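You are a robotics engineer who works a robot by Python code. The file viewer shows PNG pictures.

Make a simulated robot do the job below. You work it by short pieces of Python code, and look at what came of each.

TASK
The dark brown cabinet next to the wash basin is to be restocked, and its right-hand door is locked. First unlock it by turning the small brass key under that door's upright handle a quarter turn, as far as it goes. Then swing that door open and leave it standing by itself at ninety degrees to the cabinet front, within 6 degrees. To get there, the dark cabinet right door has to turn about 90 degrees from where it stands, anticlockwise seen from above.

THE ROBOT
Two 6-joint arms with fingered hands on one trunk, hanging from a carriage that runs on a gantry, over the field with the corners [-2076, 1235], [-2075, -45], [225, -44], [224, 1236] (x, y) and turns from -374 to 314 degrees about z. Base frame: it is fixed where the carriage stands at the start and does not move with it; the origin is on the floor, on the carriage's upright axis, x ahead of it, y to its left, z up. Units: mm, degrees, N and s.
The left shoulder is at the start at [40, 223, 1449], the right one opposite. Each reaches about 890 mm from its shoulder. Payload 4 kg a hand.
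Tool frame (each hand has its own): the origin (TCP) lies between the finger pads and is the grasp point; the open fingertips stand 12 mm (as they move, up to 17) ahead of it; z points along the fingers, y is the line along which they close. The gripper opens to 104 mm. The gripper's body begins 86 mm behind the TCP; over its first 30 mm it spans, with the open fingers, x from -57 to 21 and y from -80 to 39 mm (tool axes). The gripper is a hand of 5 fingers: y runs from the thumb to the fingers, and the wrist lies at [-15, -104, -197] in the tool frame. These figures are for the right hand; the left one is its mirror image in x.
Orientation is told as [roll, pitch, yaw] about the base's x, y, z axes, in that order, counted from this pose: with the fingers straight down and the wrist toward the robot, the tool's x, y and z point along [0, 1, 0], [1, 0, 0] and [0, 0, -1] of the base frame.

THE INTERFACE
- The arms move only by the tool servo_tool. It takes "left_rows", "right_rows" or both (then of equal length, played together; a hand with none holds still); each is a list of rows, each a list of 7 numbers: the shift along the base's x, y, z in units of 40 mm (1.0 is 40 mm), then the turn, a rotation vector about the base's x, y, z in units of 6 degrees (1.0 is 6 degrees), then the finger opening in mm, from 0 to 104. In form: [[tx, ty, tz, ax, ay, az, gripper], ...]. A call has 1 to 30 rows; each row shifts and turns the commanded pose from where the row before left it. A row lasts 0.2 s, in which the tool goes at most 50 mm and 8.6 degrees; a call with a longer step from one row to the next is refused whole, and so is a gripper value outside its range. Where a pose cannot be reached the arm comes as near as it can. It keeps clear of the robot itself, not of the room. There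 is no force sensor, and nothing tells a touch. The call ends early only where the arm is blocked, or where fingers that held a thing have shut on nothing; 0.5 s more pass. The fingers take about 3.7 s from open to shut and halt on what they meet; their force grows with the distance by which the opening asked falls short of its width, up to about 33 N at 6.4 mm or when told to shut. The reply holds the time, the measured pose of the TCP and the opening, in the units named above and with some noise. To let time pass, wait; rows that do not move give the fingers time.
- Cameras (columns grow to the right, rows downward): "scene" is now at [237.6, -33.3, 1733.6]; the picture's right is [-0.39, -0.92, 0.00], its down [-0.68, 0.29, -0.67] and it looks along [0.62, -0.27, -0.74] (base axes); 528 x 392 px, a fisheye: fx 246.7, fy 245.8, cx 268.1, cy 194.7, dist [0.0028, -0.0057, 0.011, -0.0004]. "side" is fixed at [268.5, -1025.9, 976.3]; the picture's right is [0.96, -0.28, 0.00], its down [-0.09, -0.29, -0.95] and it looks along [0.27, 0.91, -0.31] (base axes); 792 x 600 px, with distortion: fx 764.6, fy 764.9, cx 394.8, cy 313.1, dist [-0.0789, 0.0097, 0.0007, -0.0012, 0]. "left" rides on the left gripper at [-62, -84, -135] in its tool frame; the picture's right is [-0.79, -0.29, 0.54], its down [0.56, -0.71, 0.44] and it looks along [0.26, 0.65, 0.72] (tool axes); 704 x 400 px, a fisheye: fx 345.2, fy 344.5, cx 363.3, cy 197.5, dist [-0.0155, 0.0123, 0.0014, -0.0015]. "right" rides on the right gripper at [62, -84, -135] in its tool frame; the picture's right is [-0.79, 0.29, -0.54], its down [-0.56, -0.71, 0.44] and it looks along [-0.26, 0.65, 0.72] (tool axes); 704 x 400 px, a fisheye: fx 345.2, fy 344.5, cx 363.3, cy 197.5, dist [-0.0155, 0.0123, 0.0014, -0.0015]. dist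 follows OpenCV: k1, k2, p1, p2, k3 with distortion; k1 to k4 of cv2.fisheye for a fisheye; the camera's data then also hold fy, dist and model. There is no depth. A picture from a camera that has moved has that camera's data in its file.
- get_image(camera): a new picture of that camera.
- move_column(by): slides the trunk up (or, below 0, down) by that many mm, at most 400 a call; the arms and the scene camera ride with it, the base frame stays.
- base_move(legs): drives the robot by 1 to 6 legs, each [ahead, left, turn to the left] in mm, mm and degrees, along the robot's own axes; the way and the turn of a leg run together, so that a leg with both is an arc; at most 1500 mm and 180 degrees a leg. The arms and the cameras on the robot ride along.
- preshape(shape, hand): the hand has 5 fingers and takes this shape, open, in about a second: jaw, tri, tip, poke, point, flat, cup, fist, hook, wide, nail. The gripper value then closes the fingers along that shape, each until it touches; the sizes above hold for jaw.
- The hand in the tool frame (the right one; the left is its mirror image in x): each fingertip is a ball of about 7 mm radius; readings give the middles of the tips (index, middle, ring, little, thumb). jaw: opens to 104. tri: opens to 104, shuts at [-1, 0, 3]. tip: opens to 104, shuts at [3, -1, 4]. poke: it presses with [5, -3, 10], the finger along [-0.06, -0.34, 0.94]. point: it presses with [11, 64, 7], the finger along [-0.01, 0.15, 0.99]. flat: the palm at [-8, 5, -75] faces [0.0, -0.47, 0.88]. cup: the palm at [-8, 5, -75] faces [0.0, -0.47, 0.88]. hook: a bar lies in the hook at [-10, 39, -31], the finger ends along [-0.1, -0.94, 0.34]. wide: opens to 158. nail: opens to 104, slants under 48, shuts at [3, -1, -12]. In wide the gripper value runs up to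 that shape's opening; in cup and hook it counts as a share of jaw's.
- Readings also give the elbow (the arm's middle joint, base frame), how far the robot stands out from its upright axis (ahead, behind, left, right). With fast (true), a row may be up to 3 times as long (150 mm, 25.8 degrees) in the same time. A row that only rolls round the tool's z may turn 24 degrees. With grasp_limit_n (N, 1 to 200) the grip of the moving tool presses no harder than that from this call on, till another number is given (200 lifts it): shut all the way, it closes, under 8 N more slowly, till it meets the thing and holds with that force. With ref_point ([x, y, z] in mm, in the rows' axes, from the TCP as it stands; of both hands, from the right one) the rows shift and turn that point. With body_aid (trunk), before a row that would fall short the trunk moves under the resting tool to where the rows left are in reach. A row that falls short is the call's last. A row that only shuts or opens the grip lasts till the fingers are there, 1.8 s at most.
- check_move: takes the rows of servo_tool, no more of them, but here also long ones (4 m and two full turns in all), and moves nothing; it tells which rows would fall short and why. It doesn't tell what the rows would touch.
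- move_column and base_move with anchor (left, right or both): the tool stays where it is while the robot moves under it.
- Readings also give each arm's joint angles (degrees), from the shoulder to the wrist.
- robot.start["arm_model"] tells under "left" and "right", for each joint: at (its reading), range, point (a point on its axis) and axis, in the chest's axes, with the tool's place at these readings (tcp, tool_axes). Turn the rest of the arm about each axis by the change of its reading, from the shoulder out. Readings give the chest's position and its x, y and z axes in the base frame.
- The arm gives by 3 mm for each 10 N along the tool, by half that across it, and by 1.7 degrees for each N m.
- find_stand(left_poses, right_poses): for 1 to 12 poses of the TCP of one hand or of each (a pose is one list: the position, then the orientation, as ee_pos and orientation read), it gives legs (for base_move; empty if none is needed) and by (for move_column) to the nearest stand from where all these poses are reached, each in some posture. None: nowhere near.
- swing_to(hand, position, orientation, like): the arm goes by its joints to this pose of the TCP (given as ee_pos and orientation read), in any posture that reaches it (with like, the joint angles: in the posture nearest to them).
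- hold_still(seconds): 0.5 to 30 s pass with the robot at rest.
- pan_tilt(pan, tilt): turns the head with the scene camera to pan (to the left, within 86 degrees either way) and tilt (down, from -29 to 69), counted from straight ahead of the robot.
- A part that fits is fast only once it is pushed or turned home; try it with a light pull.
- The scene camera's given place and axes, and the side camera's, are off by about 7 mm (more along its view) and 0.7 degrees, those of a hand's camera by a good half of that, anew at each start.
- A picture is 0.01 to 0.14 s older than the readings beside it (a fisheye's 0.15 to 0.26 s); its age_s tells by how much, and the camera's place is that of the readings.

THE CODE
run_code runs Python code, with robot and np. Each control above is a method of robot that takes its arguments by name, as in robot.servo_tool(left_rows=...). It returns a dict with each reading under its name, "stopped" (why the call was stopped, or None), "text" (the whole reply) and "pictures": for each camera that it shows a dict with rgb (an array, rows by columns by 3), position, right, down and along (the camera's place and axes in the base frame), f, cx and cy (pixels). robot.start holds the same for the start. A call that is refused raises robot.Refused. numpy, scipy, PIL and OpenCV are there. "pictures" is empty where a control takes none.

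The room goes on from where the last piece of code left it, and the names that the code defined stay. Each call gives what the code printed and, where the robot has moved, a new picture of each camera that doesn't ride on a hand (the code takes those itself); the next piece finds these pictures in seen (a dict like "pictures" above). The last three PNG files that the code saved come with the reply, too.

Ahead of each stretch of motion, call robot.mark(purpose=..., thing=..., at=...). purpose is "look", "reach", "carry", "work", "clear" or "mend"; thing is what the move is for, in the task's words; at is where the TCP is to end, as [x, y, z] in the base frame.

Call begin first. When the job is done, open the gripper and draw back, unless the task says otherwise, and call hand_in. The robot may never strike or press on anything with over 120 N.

Request:
begin()

```text
The code runs in /workdir/runs/start0.
clock: 0.0
left_ee_pos: [618.6, -82.7, 900.6]
left_orientation: [0.1, 0.1, -0.1]
left_width: 103.3
left_shape: jaw
left_fingertips: [[-11.0, 57.8, 3.1], [10.3, 59.6, 4.2], [31.3, 59.0, -0.3], [55.2, 55.5, -18.1], [-0.4, -58.4, 1.8]]
left_joint angles: [56.5, -22.4, 0.0, 2.3, 135.7, 31.0, -132.2]
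left_elbow: [324.4, 93.8, 1299.6]
right_ee_pos: [326.8, -353.1, 864.2]
right_orientation: [0.1, 0.0, 0.1]
right_width: 103.5
right_shape: jaw
right_fingertips: [[11.4, 57.7, 2.9], [-9.9, 59.0, 4.4], [-31.2, 59.4, 0.1], [-54.9, 55.2, -17.6], [0.1, -59.1, 2.2]]
right_joint angles: [-27.0, 17.1, 0.0, 107.1, 11.0, -42.6, 7.3]
right_elbow: [-82.3, -323.0, 1141.3]
trunk travel left (down, up): [-622.0, 178.0]
robot x, y, heading: [-1.5, -1.4, 0.1]
stands out: [694.0, 145.0, 295.0, 415.0]
chest position: [-0.1, -0.9, 1449.7]
chest axes: [[1.0, 0.0, 0.0], [0.0, 1.0, 0.0], [0.0, 0.0, 1.0]]
head pan, tilt: [-23.2, 47.8]
at 0 s; pictures: scene, side
```

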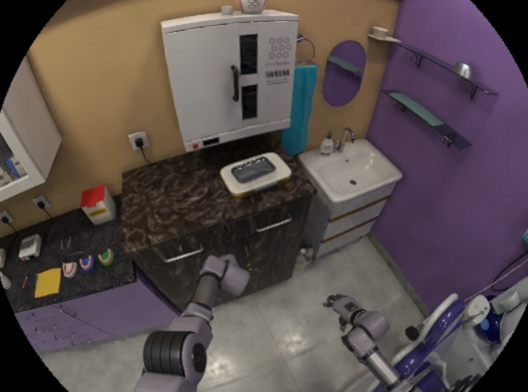

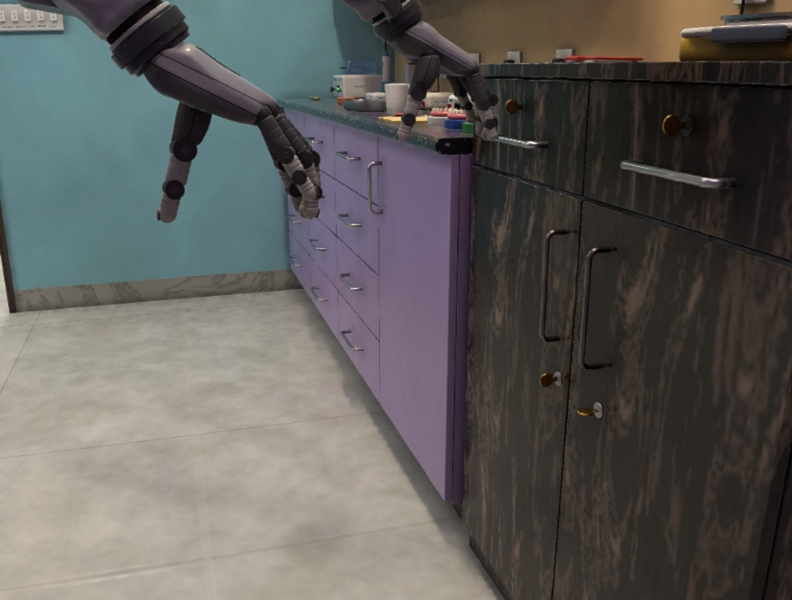

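```python
from PIL import Image
import cv2, json
s=robot.start
for k,v in s.items():
    if k not in('pictures','text'): print(k, v)
for c,p in s['pictures'].items():
    print(c,{k:v for k,v in p.items() if k!='rgb'})
P=s['pictures']
Image.fromarray(P['scene']['rgb']).crop((110,130,370,330)).resize((1300,1000),Image.BICUBIC).save('a.png')
Image.fromarray(P['side']['rgb']).crop((500,200,700,450)).resize((1000,1250),Image.BICUBIC).save('b.png')
```

```text
stopped None
clock 0.0
left_ee_pos [618.6, -82.7, 900.6]
left_orientation [0.1, 0.1, -0.1]
left_width 103.3
left_shape jaw
left_fingertips [[-11.0, 57.8, 3.1], [10.3, 59.6, 4.2], [31.3, 59.0, -0.3], [55.2, 55.5, -18.1], [-0.4, -58.4, 1.8]]
left_joint angles [56.5, -22.4, 0.0, 2.3, 135.7, 31.0, -132.2]
left_elbow [324.4, 93.8, 1299.6]
right_ee_pos [326.8, -353.1, 864.2]
right_orientation [0.1, 0.0, 0.1]
right_width 103.5
right_shape jaw
right_fingertips [[11.4, 57.7, 2.9], [-9.9, 59.0, 4.4], [-31.2, 59.4, 0.1], [-54.9, 55.2, -17.6], [0.1, -59.1, 2.2]]
right_joint angles [-27.0, 17.1, 0.0, 107.1, 11.0, -42.6, 7.3]
right_elbow [-82.3, -323.0, 1141.3]
trunk travel left (down, up) [-622.0, 178.0]
robot x, y, heading [-1.5, -1.4, 0.1]
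stands out [694.0, 145.0, 295.0, 415.0]
chest position [-0.1, -0.9, 1449.7]
chest axes [[1.0, 0.0, 0.0], [0.0, 1.0, 0.0], [0.0, 0.0, 1.0]]
head pan, tilt [-23.2, 47.8]
arm_model {'left': {'at': [56.46, -22.39, 0.0, 2.29, 135.68, 31.01, -132.25], 'range': [[-66.0, 170.0], [-23.0, 147.0], [0.0, 0.0], [2.0, 144.0], [-164.0, 164.0], [-115.0, 115.0], [-172.0, 172.0]], 'point': [[40.0, 152.4, 0.0], [40.0, 223.0, 0.0], [119.6, 183.7, -52.7], [321.9, 91.9, -150.6], [384.4, 53.8, -223.6], [513.8, -68.2, -351.6], [546.9, -68.1, -395.6]], 'axis': [[0.0, -1.0, 0.0], [0.5525, 0.0, 0.8335], [0.0, 0.0, 0.0], [-0.3175, -0.9246, 0.2105], [-0.7921, 0.3806, 0.4772], [0.5913, 0.6722, 0.4455], [-0.6011, -0.0009, 0.7992]], 'slides': [False, False, False, False, False, False, False], 'tcp': [618.1, -82.9, -549.0], 'tool_axes': [[-0.0004, 1.0, 0.0009], [1.0, 0.0004, -0.0009], [-0.0009, 0.0009, -1.0]]}, 'right': {'at': [-26.96, 17.05, 0.0, 107.05, 10.98, -42.61, 7.28], 'range': [[-66.0, 170.0], [-23.0, 147.0], [0.0, 0.0], [2.0, 144.0], [-164.0, 164.0], [-115.0, 115.0], [-172.0, 172.0]], 'point': [[40.0, -152.3, 0.0], [40.0, -223.0, 0.0], [-4.8, -253.3, -88.0], [-82.2, -323.9, -306.9], [10.0, -323.9, -353.8], [222.0, -367.9, -387.6], [255.1, -367.9, -431.5]], 'axis': [[0.0, -1.0, 0.0], [-0.8913, 0.0, 0.4534], [0.0, 0.0, 0.0], [0.133, -0.956, 0.2614], [0.9792, 0.086, -0.1836], [0.1014, -0.9919, 0.0762], [0.6018, 0.0002, -0.7986]], 'slides': [False, False, False, False, False, False, False], 'tcp': [326.4, -352.9, -584.8], 'tool_axes': [[-0.0002, 1.0, 0.0001], [1.0, 0.0002, 0.0], [0.0, 0.0001, -1.0]]}}
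scene {'position': array([ 237.6,  -33.3, 1733.6]), 'right': array([-0.3943, -0.919 ,  0.    ]), 'down': array([-0.6806,  0.2921, -0.6719]), 'along': array([ 0.6175, -0.265 , -0.7406]), 'f': 246.7, 'cx': 268.1, 'cy': 194.7, 'fy': 245.8, 'dist': array([ 0.0028, -0.0057,  0.011 , -0.0004]), 'model': 'fisheye', 'age_s': 0.198}
right {'position': array([ 242.1, -291. , 1000.4]), 'right': array([ 0.2883, -0.789 ,  0.5425]), 'down': array([-0.7056, -0.5582, -0.4366]), 'along': array([ 0.6473, -0.2569, -0.7176]), 'f': 345.2, 'cx': 363.3, 'cy': 197.5, 'fy': 344.5, 'dist': array([-0.0155,  0.0123,  0.0014, -0.0015]), 'model': 'fisheye', 'age_s': 0.208}
left {'position': array([ 536.2, -144.9, 1038.1]), 'right': array([-0.2895, -0.788 , -0.5433]), 'down': array([-0.7067,  0.5588, -0.4339]), 'along': array([ 0.6456,  0.2582, -0.7188]), 'f': 345.2, 'cx': 363.3, 'cy': 197.5, 'fy': 344.5, 'dist': array([-0.0155,  0.0123,  0.0014, -0.0015]), 'model': 'fisheye', 'age_s': 0.254}
side {'position': array([  268.5, -1025.9,   976.3]), 'right': array([ 0.9586, -0.2847,  0.    ]), 'down': array([-0.087 , -0.2929, -0.9522]), 'along': array([ 0.2711,  0.9128, -0.3055]), 'f': 764.6, 'cx': 394.8, 'cy': 313.1, 'fy': 764.9, 'dist': array([-0.0789,  0.0097,  0.0007, -0.0012,  0.    ]), 'model': 'radial', 'age_s': 0.041}
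at 0 s; pictures: a.png, b.png
```

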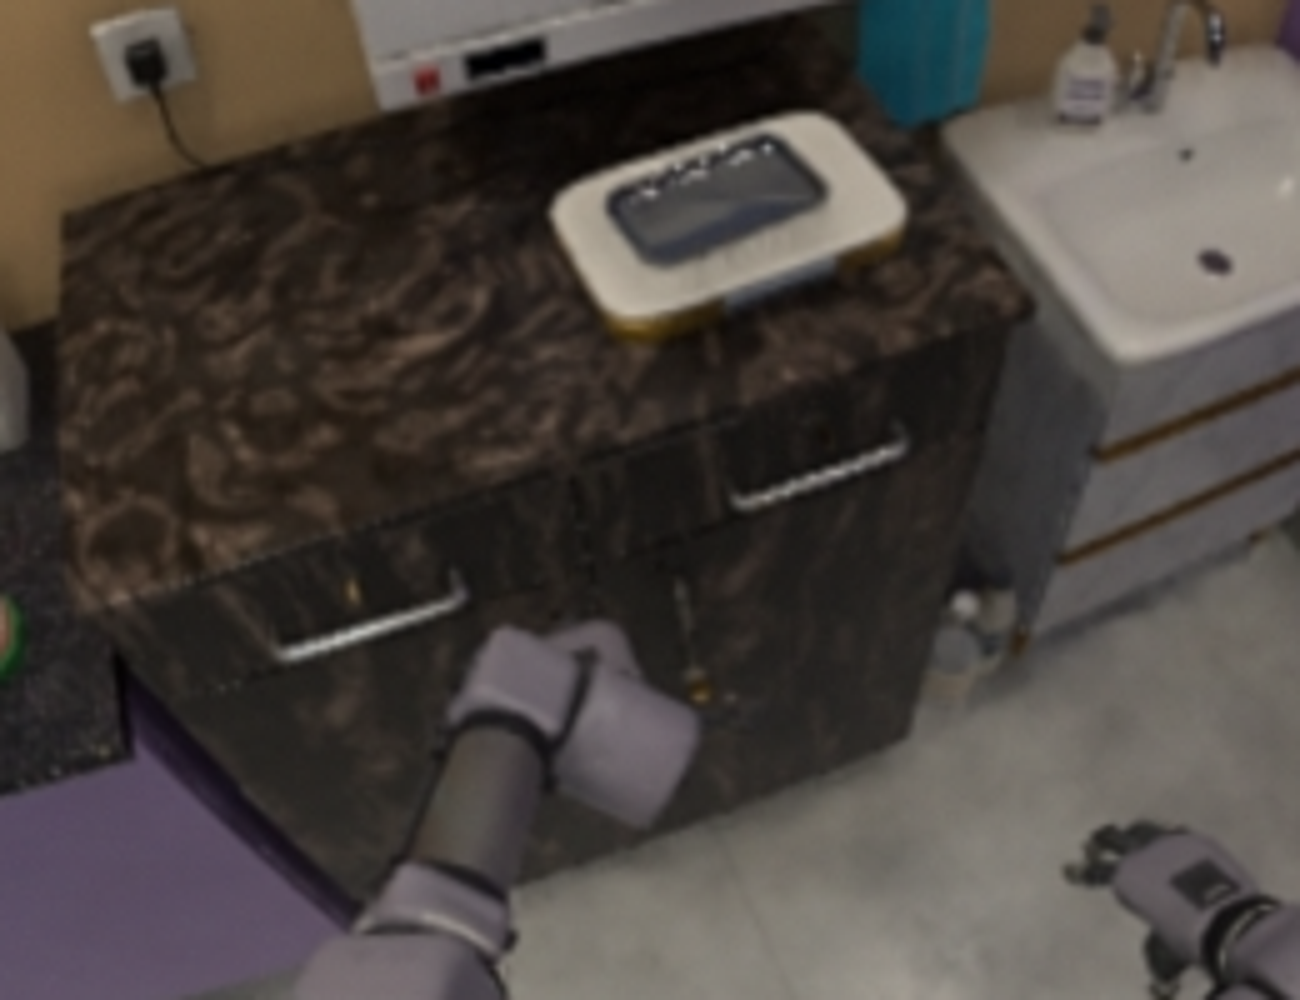

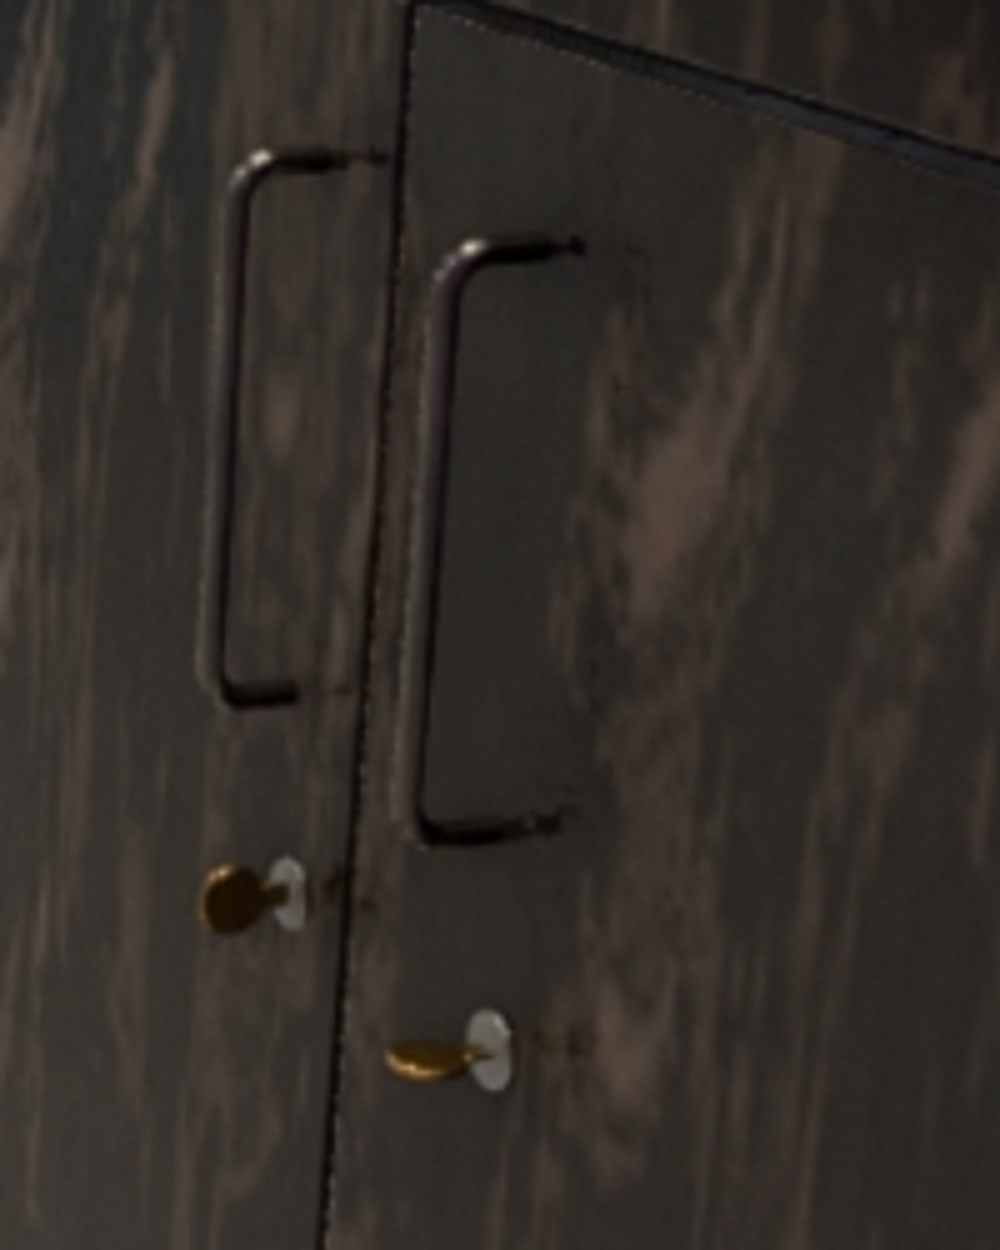

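```python
def K_of(p): return np.array([[p['f'],0,p['cx']],[0,p.get('fy',p['f']),p['cy']],[0,0,1.]])
def R_of(p): return np.stack([p['right'],p['down'],p['along']],1)
def ray(p,uv):
    pt=np.array(uv,float).reshape(1,1,2)
    if p['model']=='fisheye':
        x=(uv[0]-p['cx'])/p['f']; y=(uv[1]-p['cy'])/p['fy']
        td=np.hypot(x,y); k=p['dist']; t=td
        for i in range(20):
            t-= (t*(1+k[0]*t**2+k[1]*t**4+k[2]*t**6+k[3]*t**8)-td)/(1+3*k[0]*t**2+5*k[1]*t**4+7*k[2]*t**6+9*k[3]*t**8)
        d=np.array([np.sin(t)*x/max(td,1e-9),np.sin(t)*y/max(td,1e-9),np.cos(t)])
    else:
        n=cv2.undistortPoints(pt,K_of(p),np.array(p['dist']))[0,0]
        d=np.array([n[0],n[1],1.])
    d=R_of(p)@d
    return np.array(p['position'],float),d/np.linalg.norm(d)
def proj(p,X):
    X=np.atleast_2d(np.array(X,float))
    c=(X-p['position'])@R_of(p)
    if p['model']=='fisheye':
        r=np.hypot(c[:,0],c[:,1]); t=np.arctan2(r,c[:,2]);k=p['dist']
        td=t*(1+k[0]*t**2+k[1]*t**4+k[2]*t**6+k[3]*t**8)
        return np.stack([p['cx']+p['f']*td*c[:,0]/r,p['cy']+p['fy']*td*c[:,1]/r],1)
    return cv2.projectPoints(c,np.zeros(3),np.zeros(3),K_of(p),np.array(p['dist']))[0][:,0]
def tri(rs):
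    A=np.zeros((3,3));b=np.zeros(3)
    for o,d in rs:
        M=np.eye(3)-np.outer(d,d);A+=M;b+=M@o
    X=np.linalg.solve(A,b)
    return X,[round(float(np.linalg.norm(np.cross(X-o,d))),1) for o,d in rs]
def hit(r,ax,val):
    o,d=r; return o+d*(val-o[ax])/d[ax]
def crop(p,box,sc,name,gain=1.0,pts=None):
    rgb=p['rgb'] if isinstance(p,dict) else p
    a=(np.clip((rgb/255.)**(1/gain),0,1)*255).astype(np.uint8)
    im=Image.fromarray(a).crop(box).resize((int((box[2]-box[0])*sc),int((box[3]-box[1])*sc)),Image.BICUBIC)
    a=np.array(im)
    if pts is not None:
        for u,v in pts:
            cv2.circle(a,(int(round((u+.5-box[0])*sc)),int(round((v+.5-box[1])*sc))),3,(0,255,0),-1)
    Image.fromarray(a).save(name)
np.set_printoptions(precision=1,suppress=True)
crop(P['left'],(0,0,704,400),2,'l.png',1.6)
crop(P['right'],(0,0,704,400),2,'r.png',1.6)
crop(P['scene'],(0,0,528,392),3,'s.png',1.4)
```

```text
at 0 s; pictures: l.png, r.png, s.png
```

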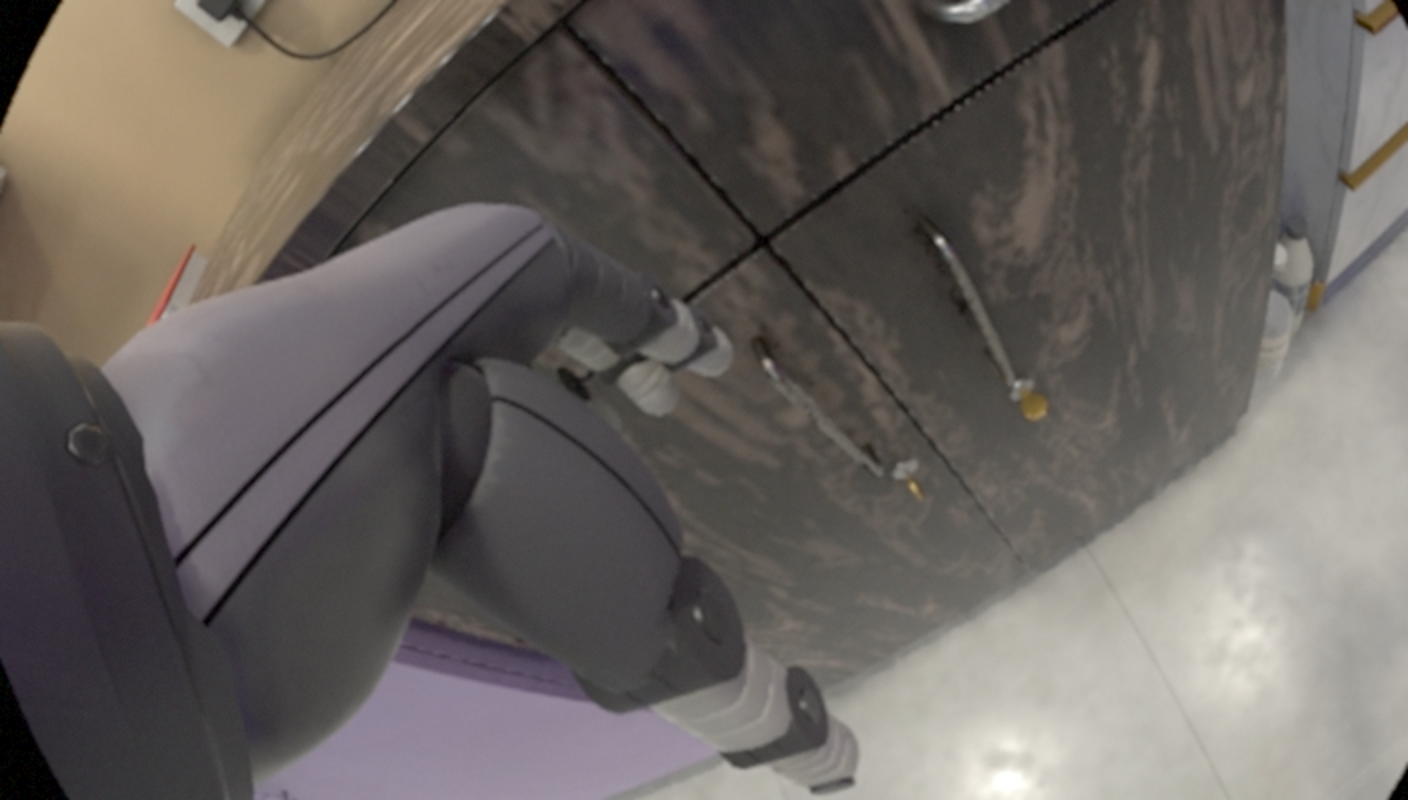

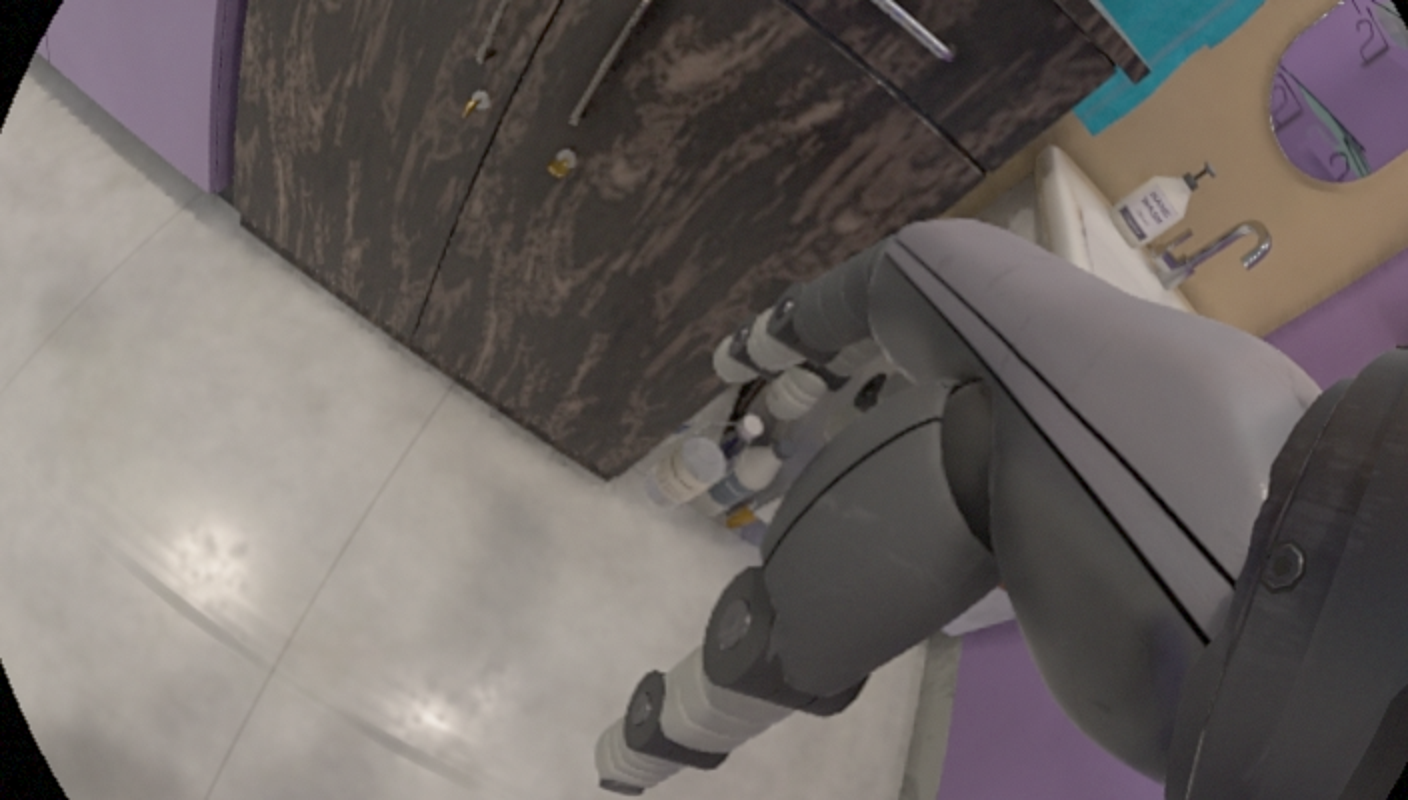

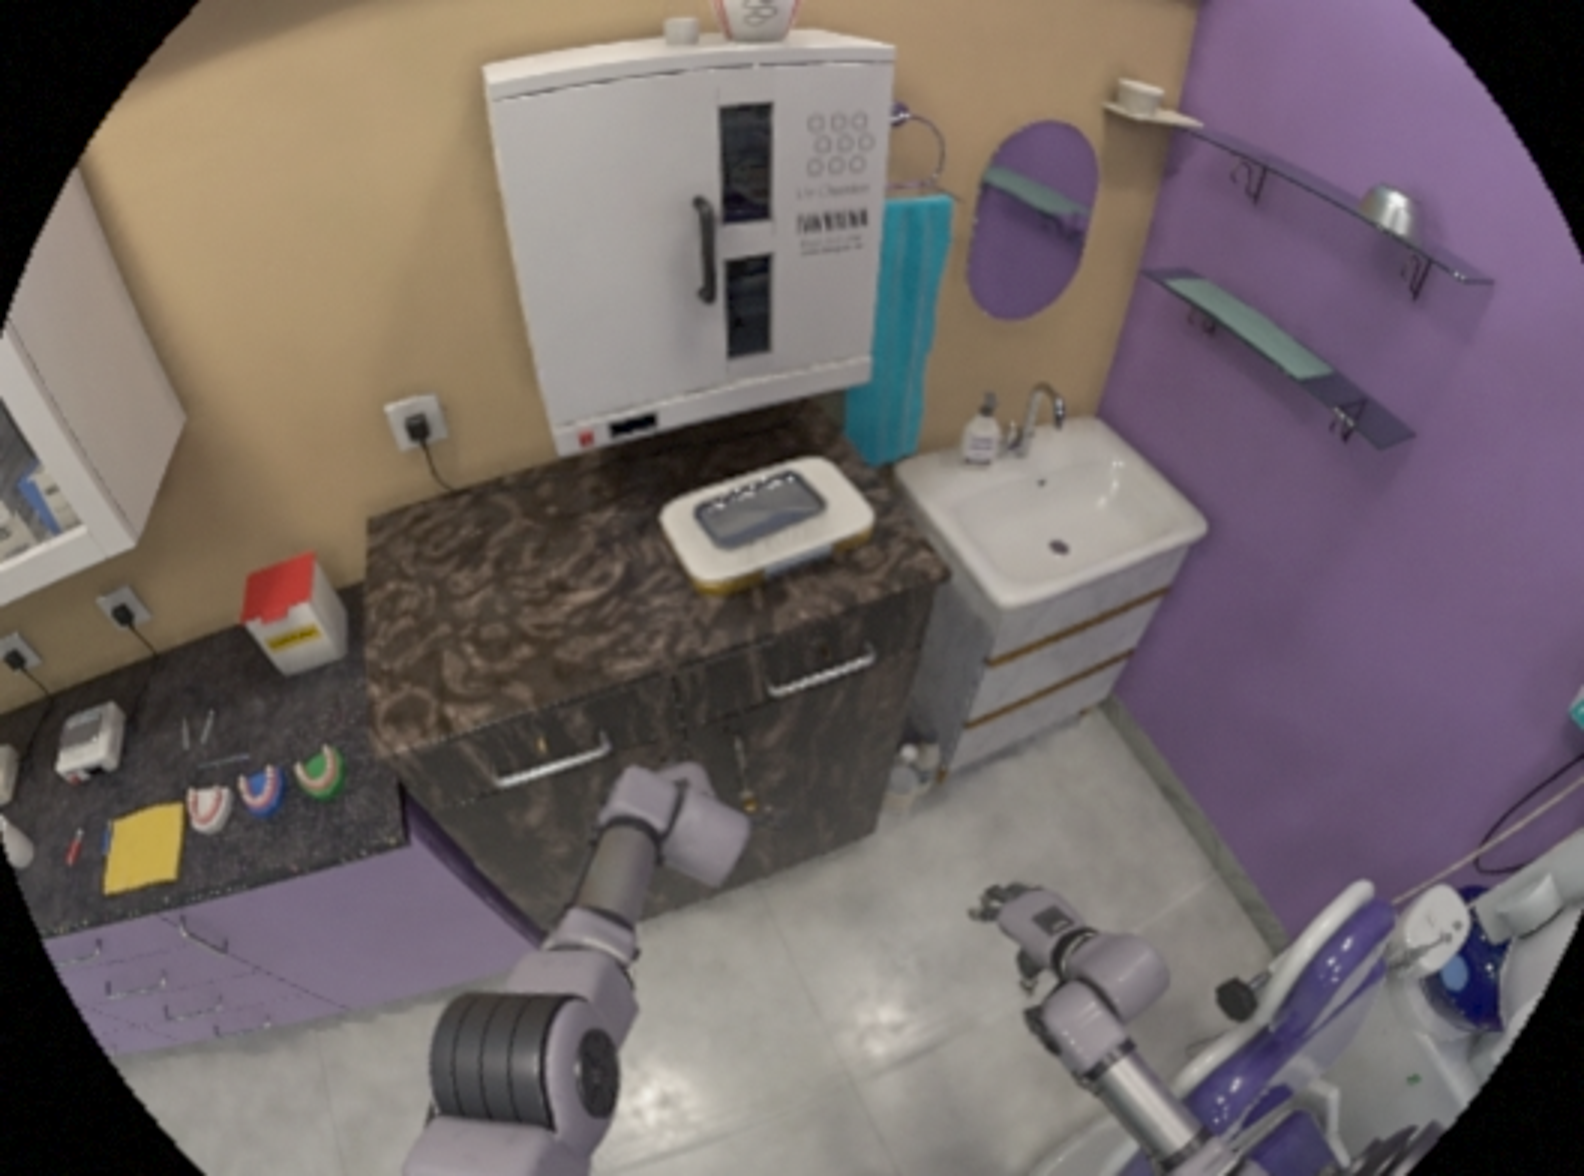

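```python
def avg(cam,n=4):
    ps=[robot.get_image(camera=cam) for i in range(n)]
    p=dict(ps[0]['pictures'][cam])
    p['rgb']=np.mean([q['pictures'][cam]['rgb'].astype(float) for q in ps],0).round().astype(np.uint8)
    for k in('position','right','down','along'):
        p[k]=np.mean([q['pictures'][cam][k] for q in ps],0)
    return p
P0={c:avg(c) for c in('left','right','side','scene')}
crop(P0['left'],(360,90,560,270),6,'l.png',1.6)
crop(P0['right'],(200,0,360,120),8,'r.png',1.6)
crop(P0['side'],(440,40,792,600),2.4,'s.png',1.8)
print(robot.get_image(camera='left')['text'])
```

```text
taken
at 0 s; pictures: l.png, r.png, s.png
```

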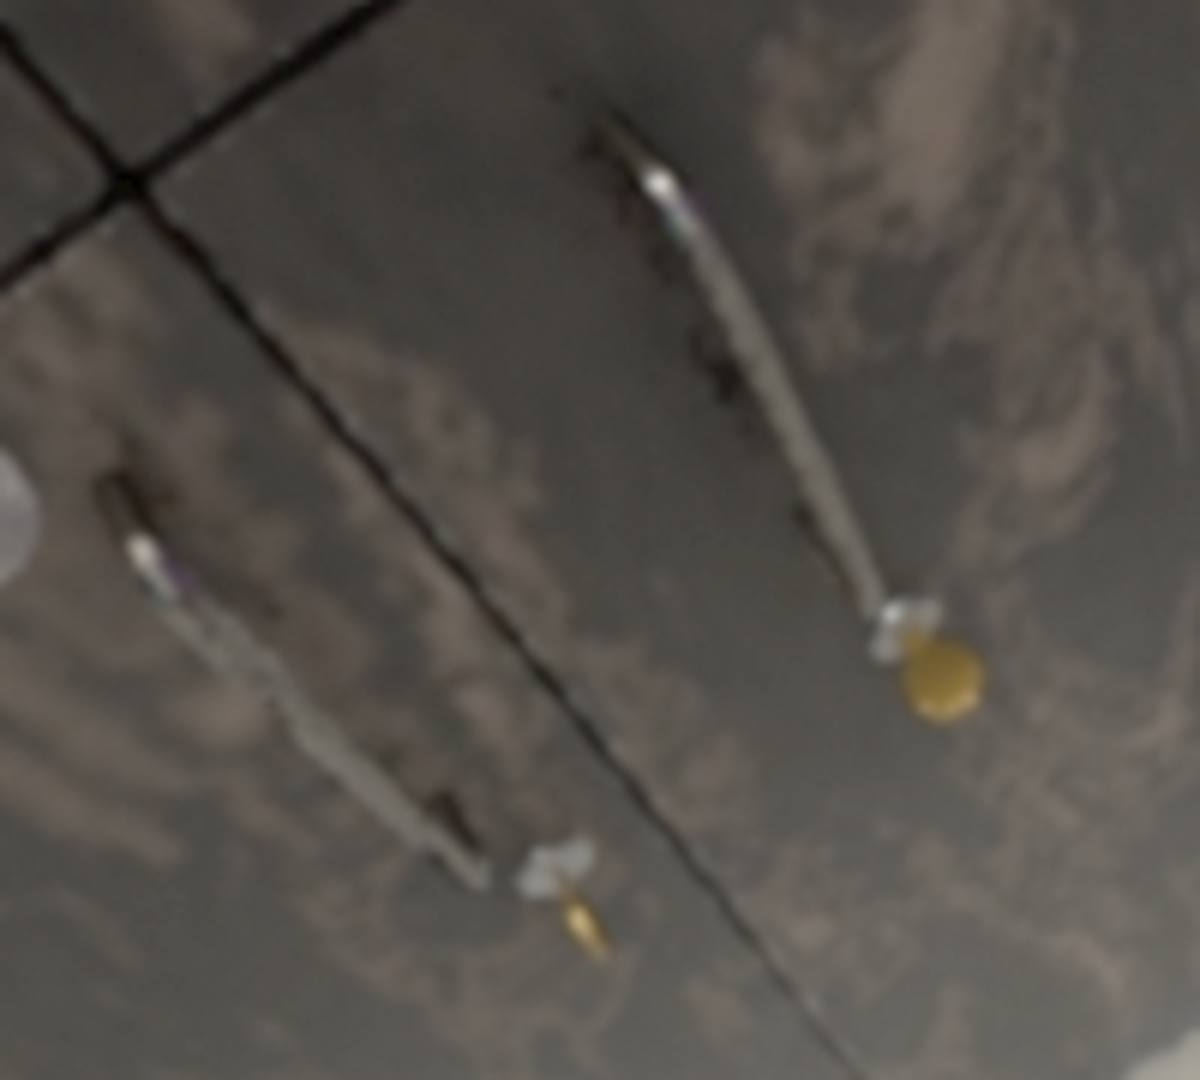

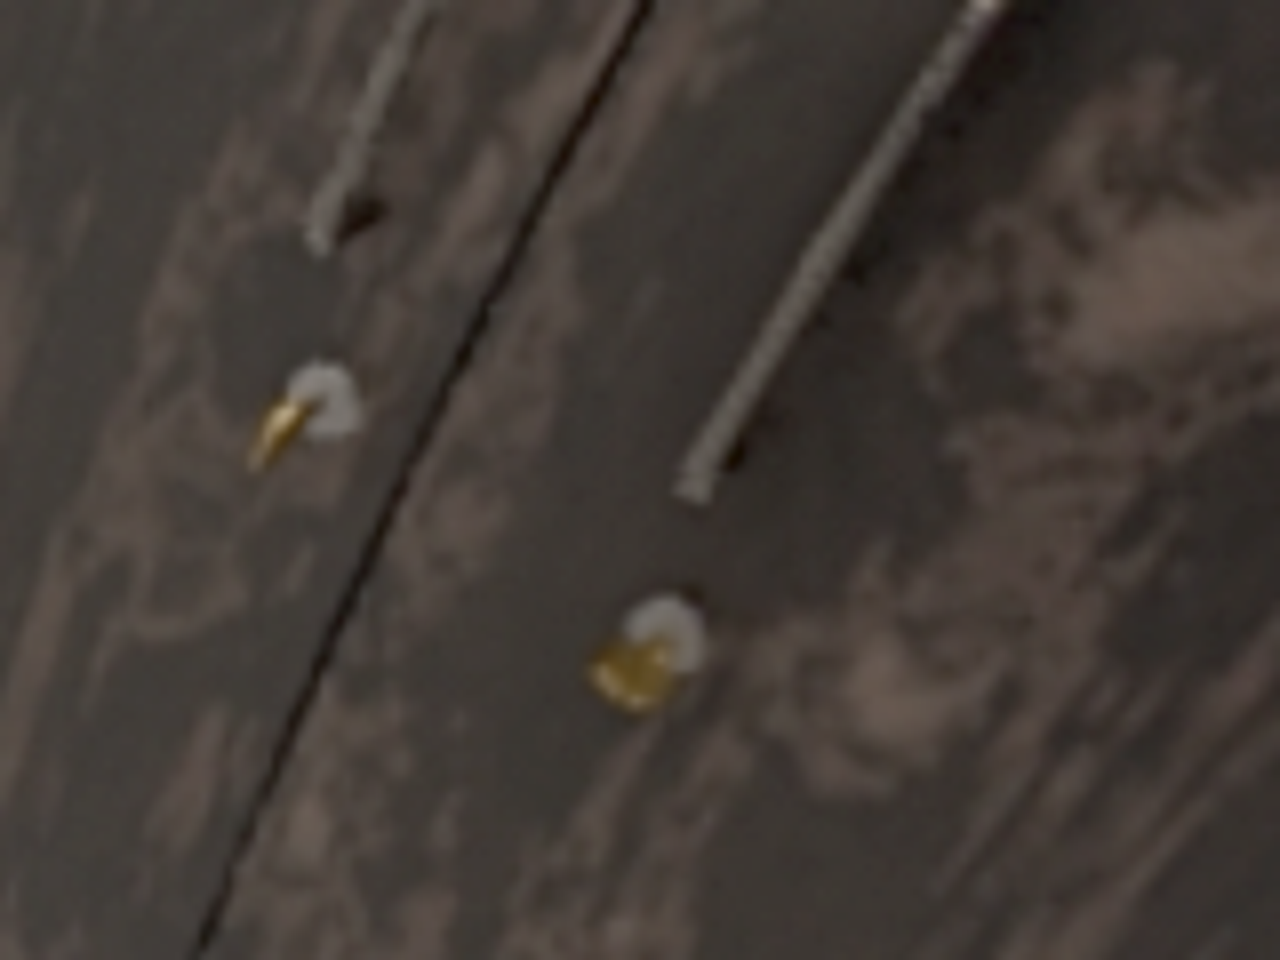

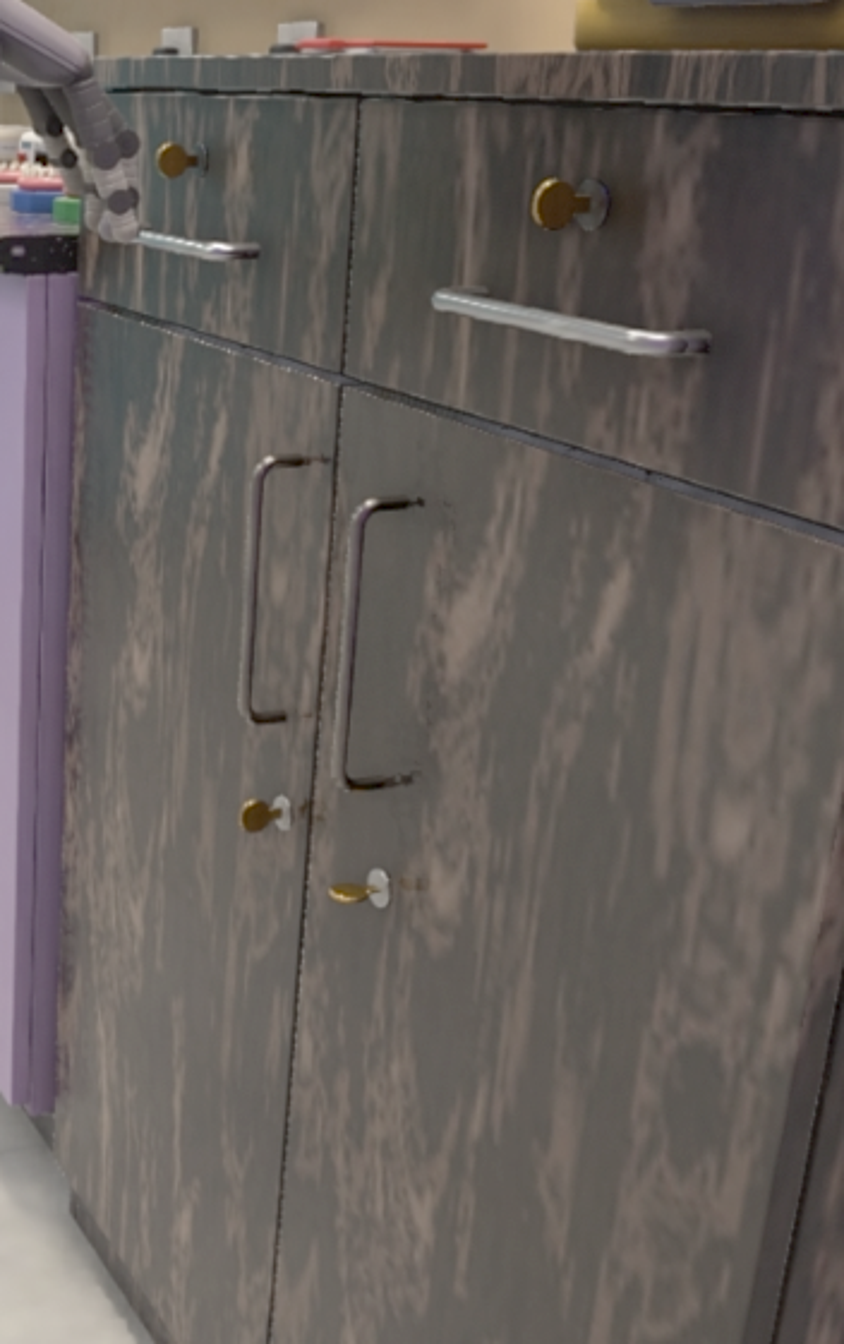

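```python
def uc(box,sc,u,v): return (box[0]+u/sc-.5, box[1]+v/sc-.5)
L=lambda u,v:ray(P0['left'],uc((360,90),6,u,v))
Rr=lambda u,v:ray(P0['right'],uc((200,0),8,u,v))
S=lambda u,v:ray(P0['side'],uc((500,200),5,u,v))
S2=lambda u,v:ray(P0['side'],uc((440,40),2.4,u,v))
L2=lambda u,v:ray(P0['left'],uc((0,0),2,u,v))
R2=lambda u,v:ray(P0['right'],uc((0,0),2,u,v))
C=lambda u,v:ray(P0['scene'],uc((110,130),5,u,v))
print('keyR',tri([L(943,681),Rr(635,672),S(428,1060)]), tri([L(943,681),Rr(635,672)]),tri([L(943,681),Rr(635,672),S(428,1060),C(700,690)]))
print('roseR',tri([L(908,628),Rr(665,635),S(488,1050)]))
print('keyL',tri([L(585,927),Rr(278,433),S(230,900)]))
print('roseL',tri([L(556,868),Rr(324,400),S(288,893)]))
print('handle top',tri([L(660,185),S(470,252)]))
print('handle bot',tri([Rr(692,485),S(412,832)]))
print('Lhandle top',tri([L(143,550),S(258,162)]))
print('Lhandle bot',tri([Rr(318,240),S(215,690),L(478,875)]))
print('cross',tri([L(128,185),S2(343,380)]))
print('bottom mid',tri([L2(1030,570),R2(413,340)]))
print('bottom right',tri([L2(1244,420),R2(608,478),C(910,738)]))
print('top right door',tri([R2(986,172),C(985,425)]))
for x in (780,790,800):
    print(x,hit(R2(986,172),0,x),hit(R2(608,478),0,x),hit(S2(843,850),0,x),hit(S2(750,1340),0,x),hit(S2(843,970),0,x),hit(S2(778,1340),0,x))
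```

```text
keyR (array([ 785.9, -197.5,  534.8]), [3.9, 2.5, 1.7]) (array([ 788.1, -197.7,  533.3]), [3.1, 3.1]) (array([ 794.9, -186.3,  526.4]), [15.0, 7.3, 3.4, 20.5])
roseR (array([ 804.5, -197.3,  535.4]), [4.8, 3.5, 1.8])
keyL (array([785.4, -80.2, 533.8]), [3.7, 2.9, 0.9])
roseL (array([804.9, -81.1, 534.7]), [3.9, 2.6, 1.5])
handle top (array([ 784.8, -189.1,  758.9]), [3.5, 3.5])
handle bot (array([ 781.1, -184.5,  596.2]), [0.0, 0.0])
Lhandle top (array([785. , -73.4, 758.9]), [3.5, 3.5])
Lhandle bot (array([780.9, -71.1, 597.3]), [3.5, 1.2, 4.2])
cross (array([ 807.2, -113.2,  812.7]), [2.9, 2.9])
bottom mid (array([ 813.1, -111.8,   50. ]), [3.0, 3.0])
bottom right (array([ 815.4, -491.8,   44.4]), [15.6, 8.9, 22.6])
top right door (array([ 821.2, -496.5,  804.4]), [11.7, 11.7])
780 [ 780.  -492.9  820.6] [ 780.  -486.2   89.5] [ 780.  -541.1  705.4] [ 780.  -540.7  486.1] [ 780.  -551.1  660.9] [ 780.  -554.8  496.5]
790 [ 790.  -496.6  817.2] [ 790.  -489.8   72.6] [ 790.  -531.6  700.1] [ 790.  -531.3  476.5] [ 790.  -541.9  654.7] [ 790.  -545.6  487.1]
800 [ 800.  -500.4  813.9] [ 800.  -493.5   55.6] [ 800.  -522.1  694.8] [ 800.  -521.8  467. ] [ 800.  -532.6  648.5] [ 800.  -536.4  477.8]
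at 0 s; pictures: none, as the robot has not moved
```

```python
def rect(p,x,yr=(320,-620),zr=(1020,0),s=1.0,gain=1.7):
    ys=np.arange(yr[0],yr[1],-s); zs=np.arange(zr[0],zr[1],-s)
    Y,Z=np.meshgrid(ys,zs)
    X=np.stack([np.full(Y.size,x),Y.ravel(),Z.ravel()],1)
    uv=proj(p,X).astype(np.float32).reshape(Y.shape+(2,))
    a=cv2.remap(p['rgb'],uv[...,0],uv[...,1],cv2.INTER_CUBIC)
    return (np.clip((a/255.)**(1/gain),0,1)*255).astype(np.uint8)
for c,n in(('left','l'),('right','r'),('side','s')):
    Image.fromarray(rect(P0[c],808)).save(n+'.png')
```

```text
at 0 s; pictures: l.png, r.png, s.png
```

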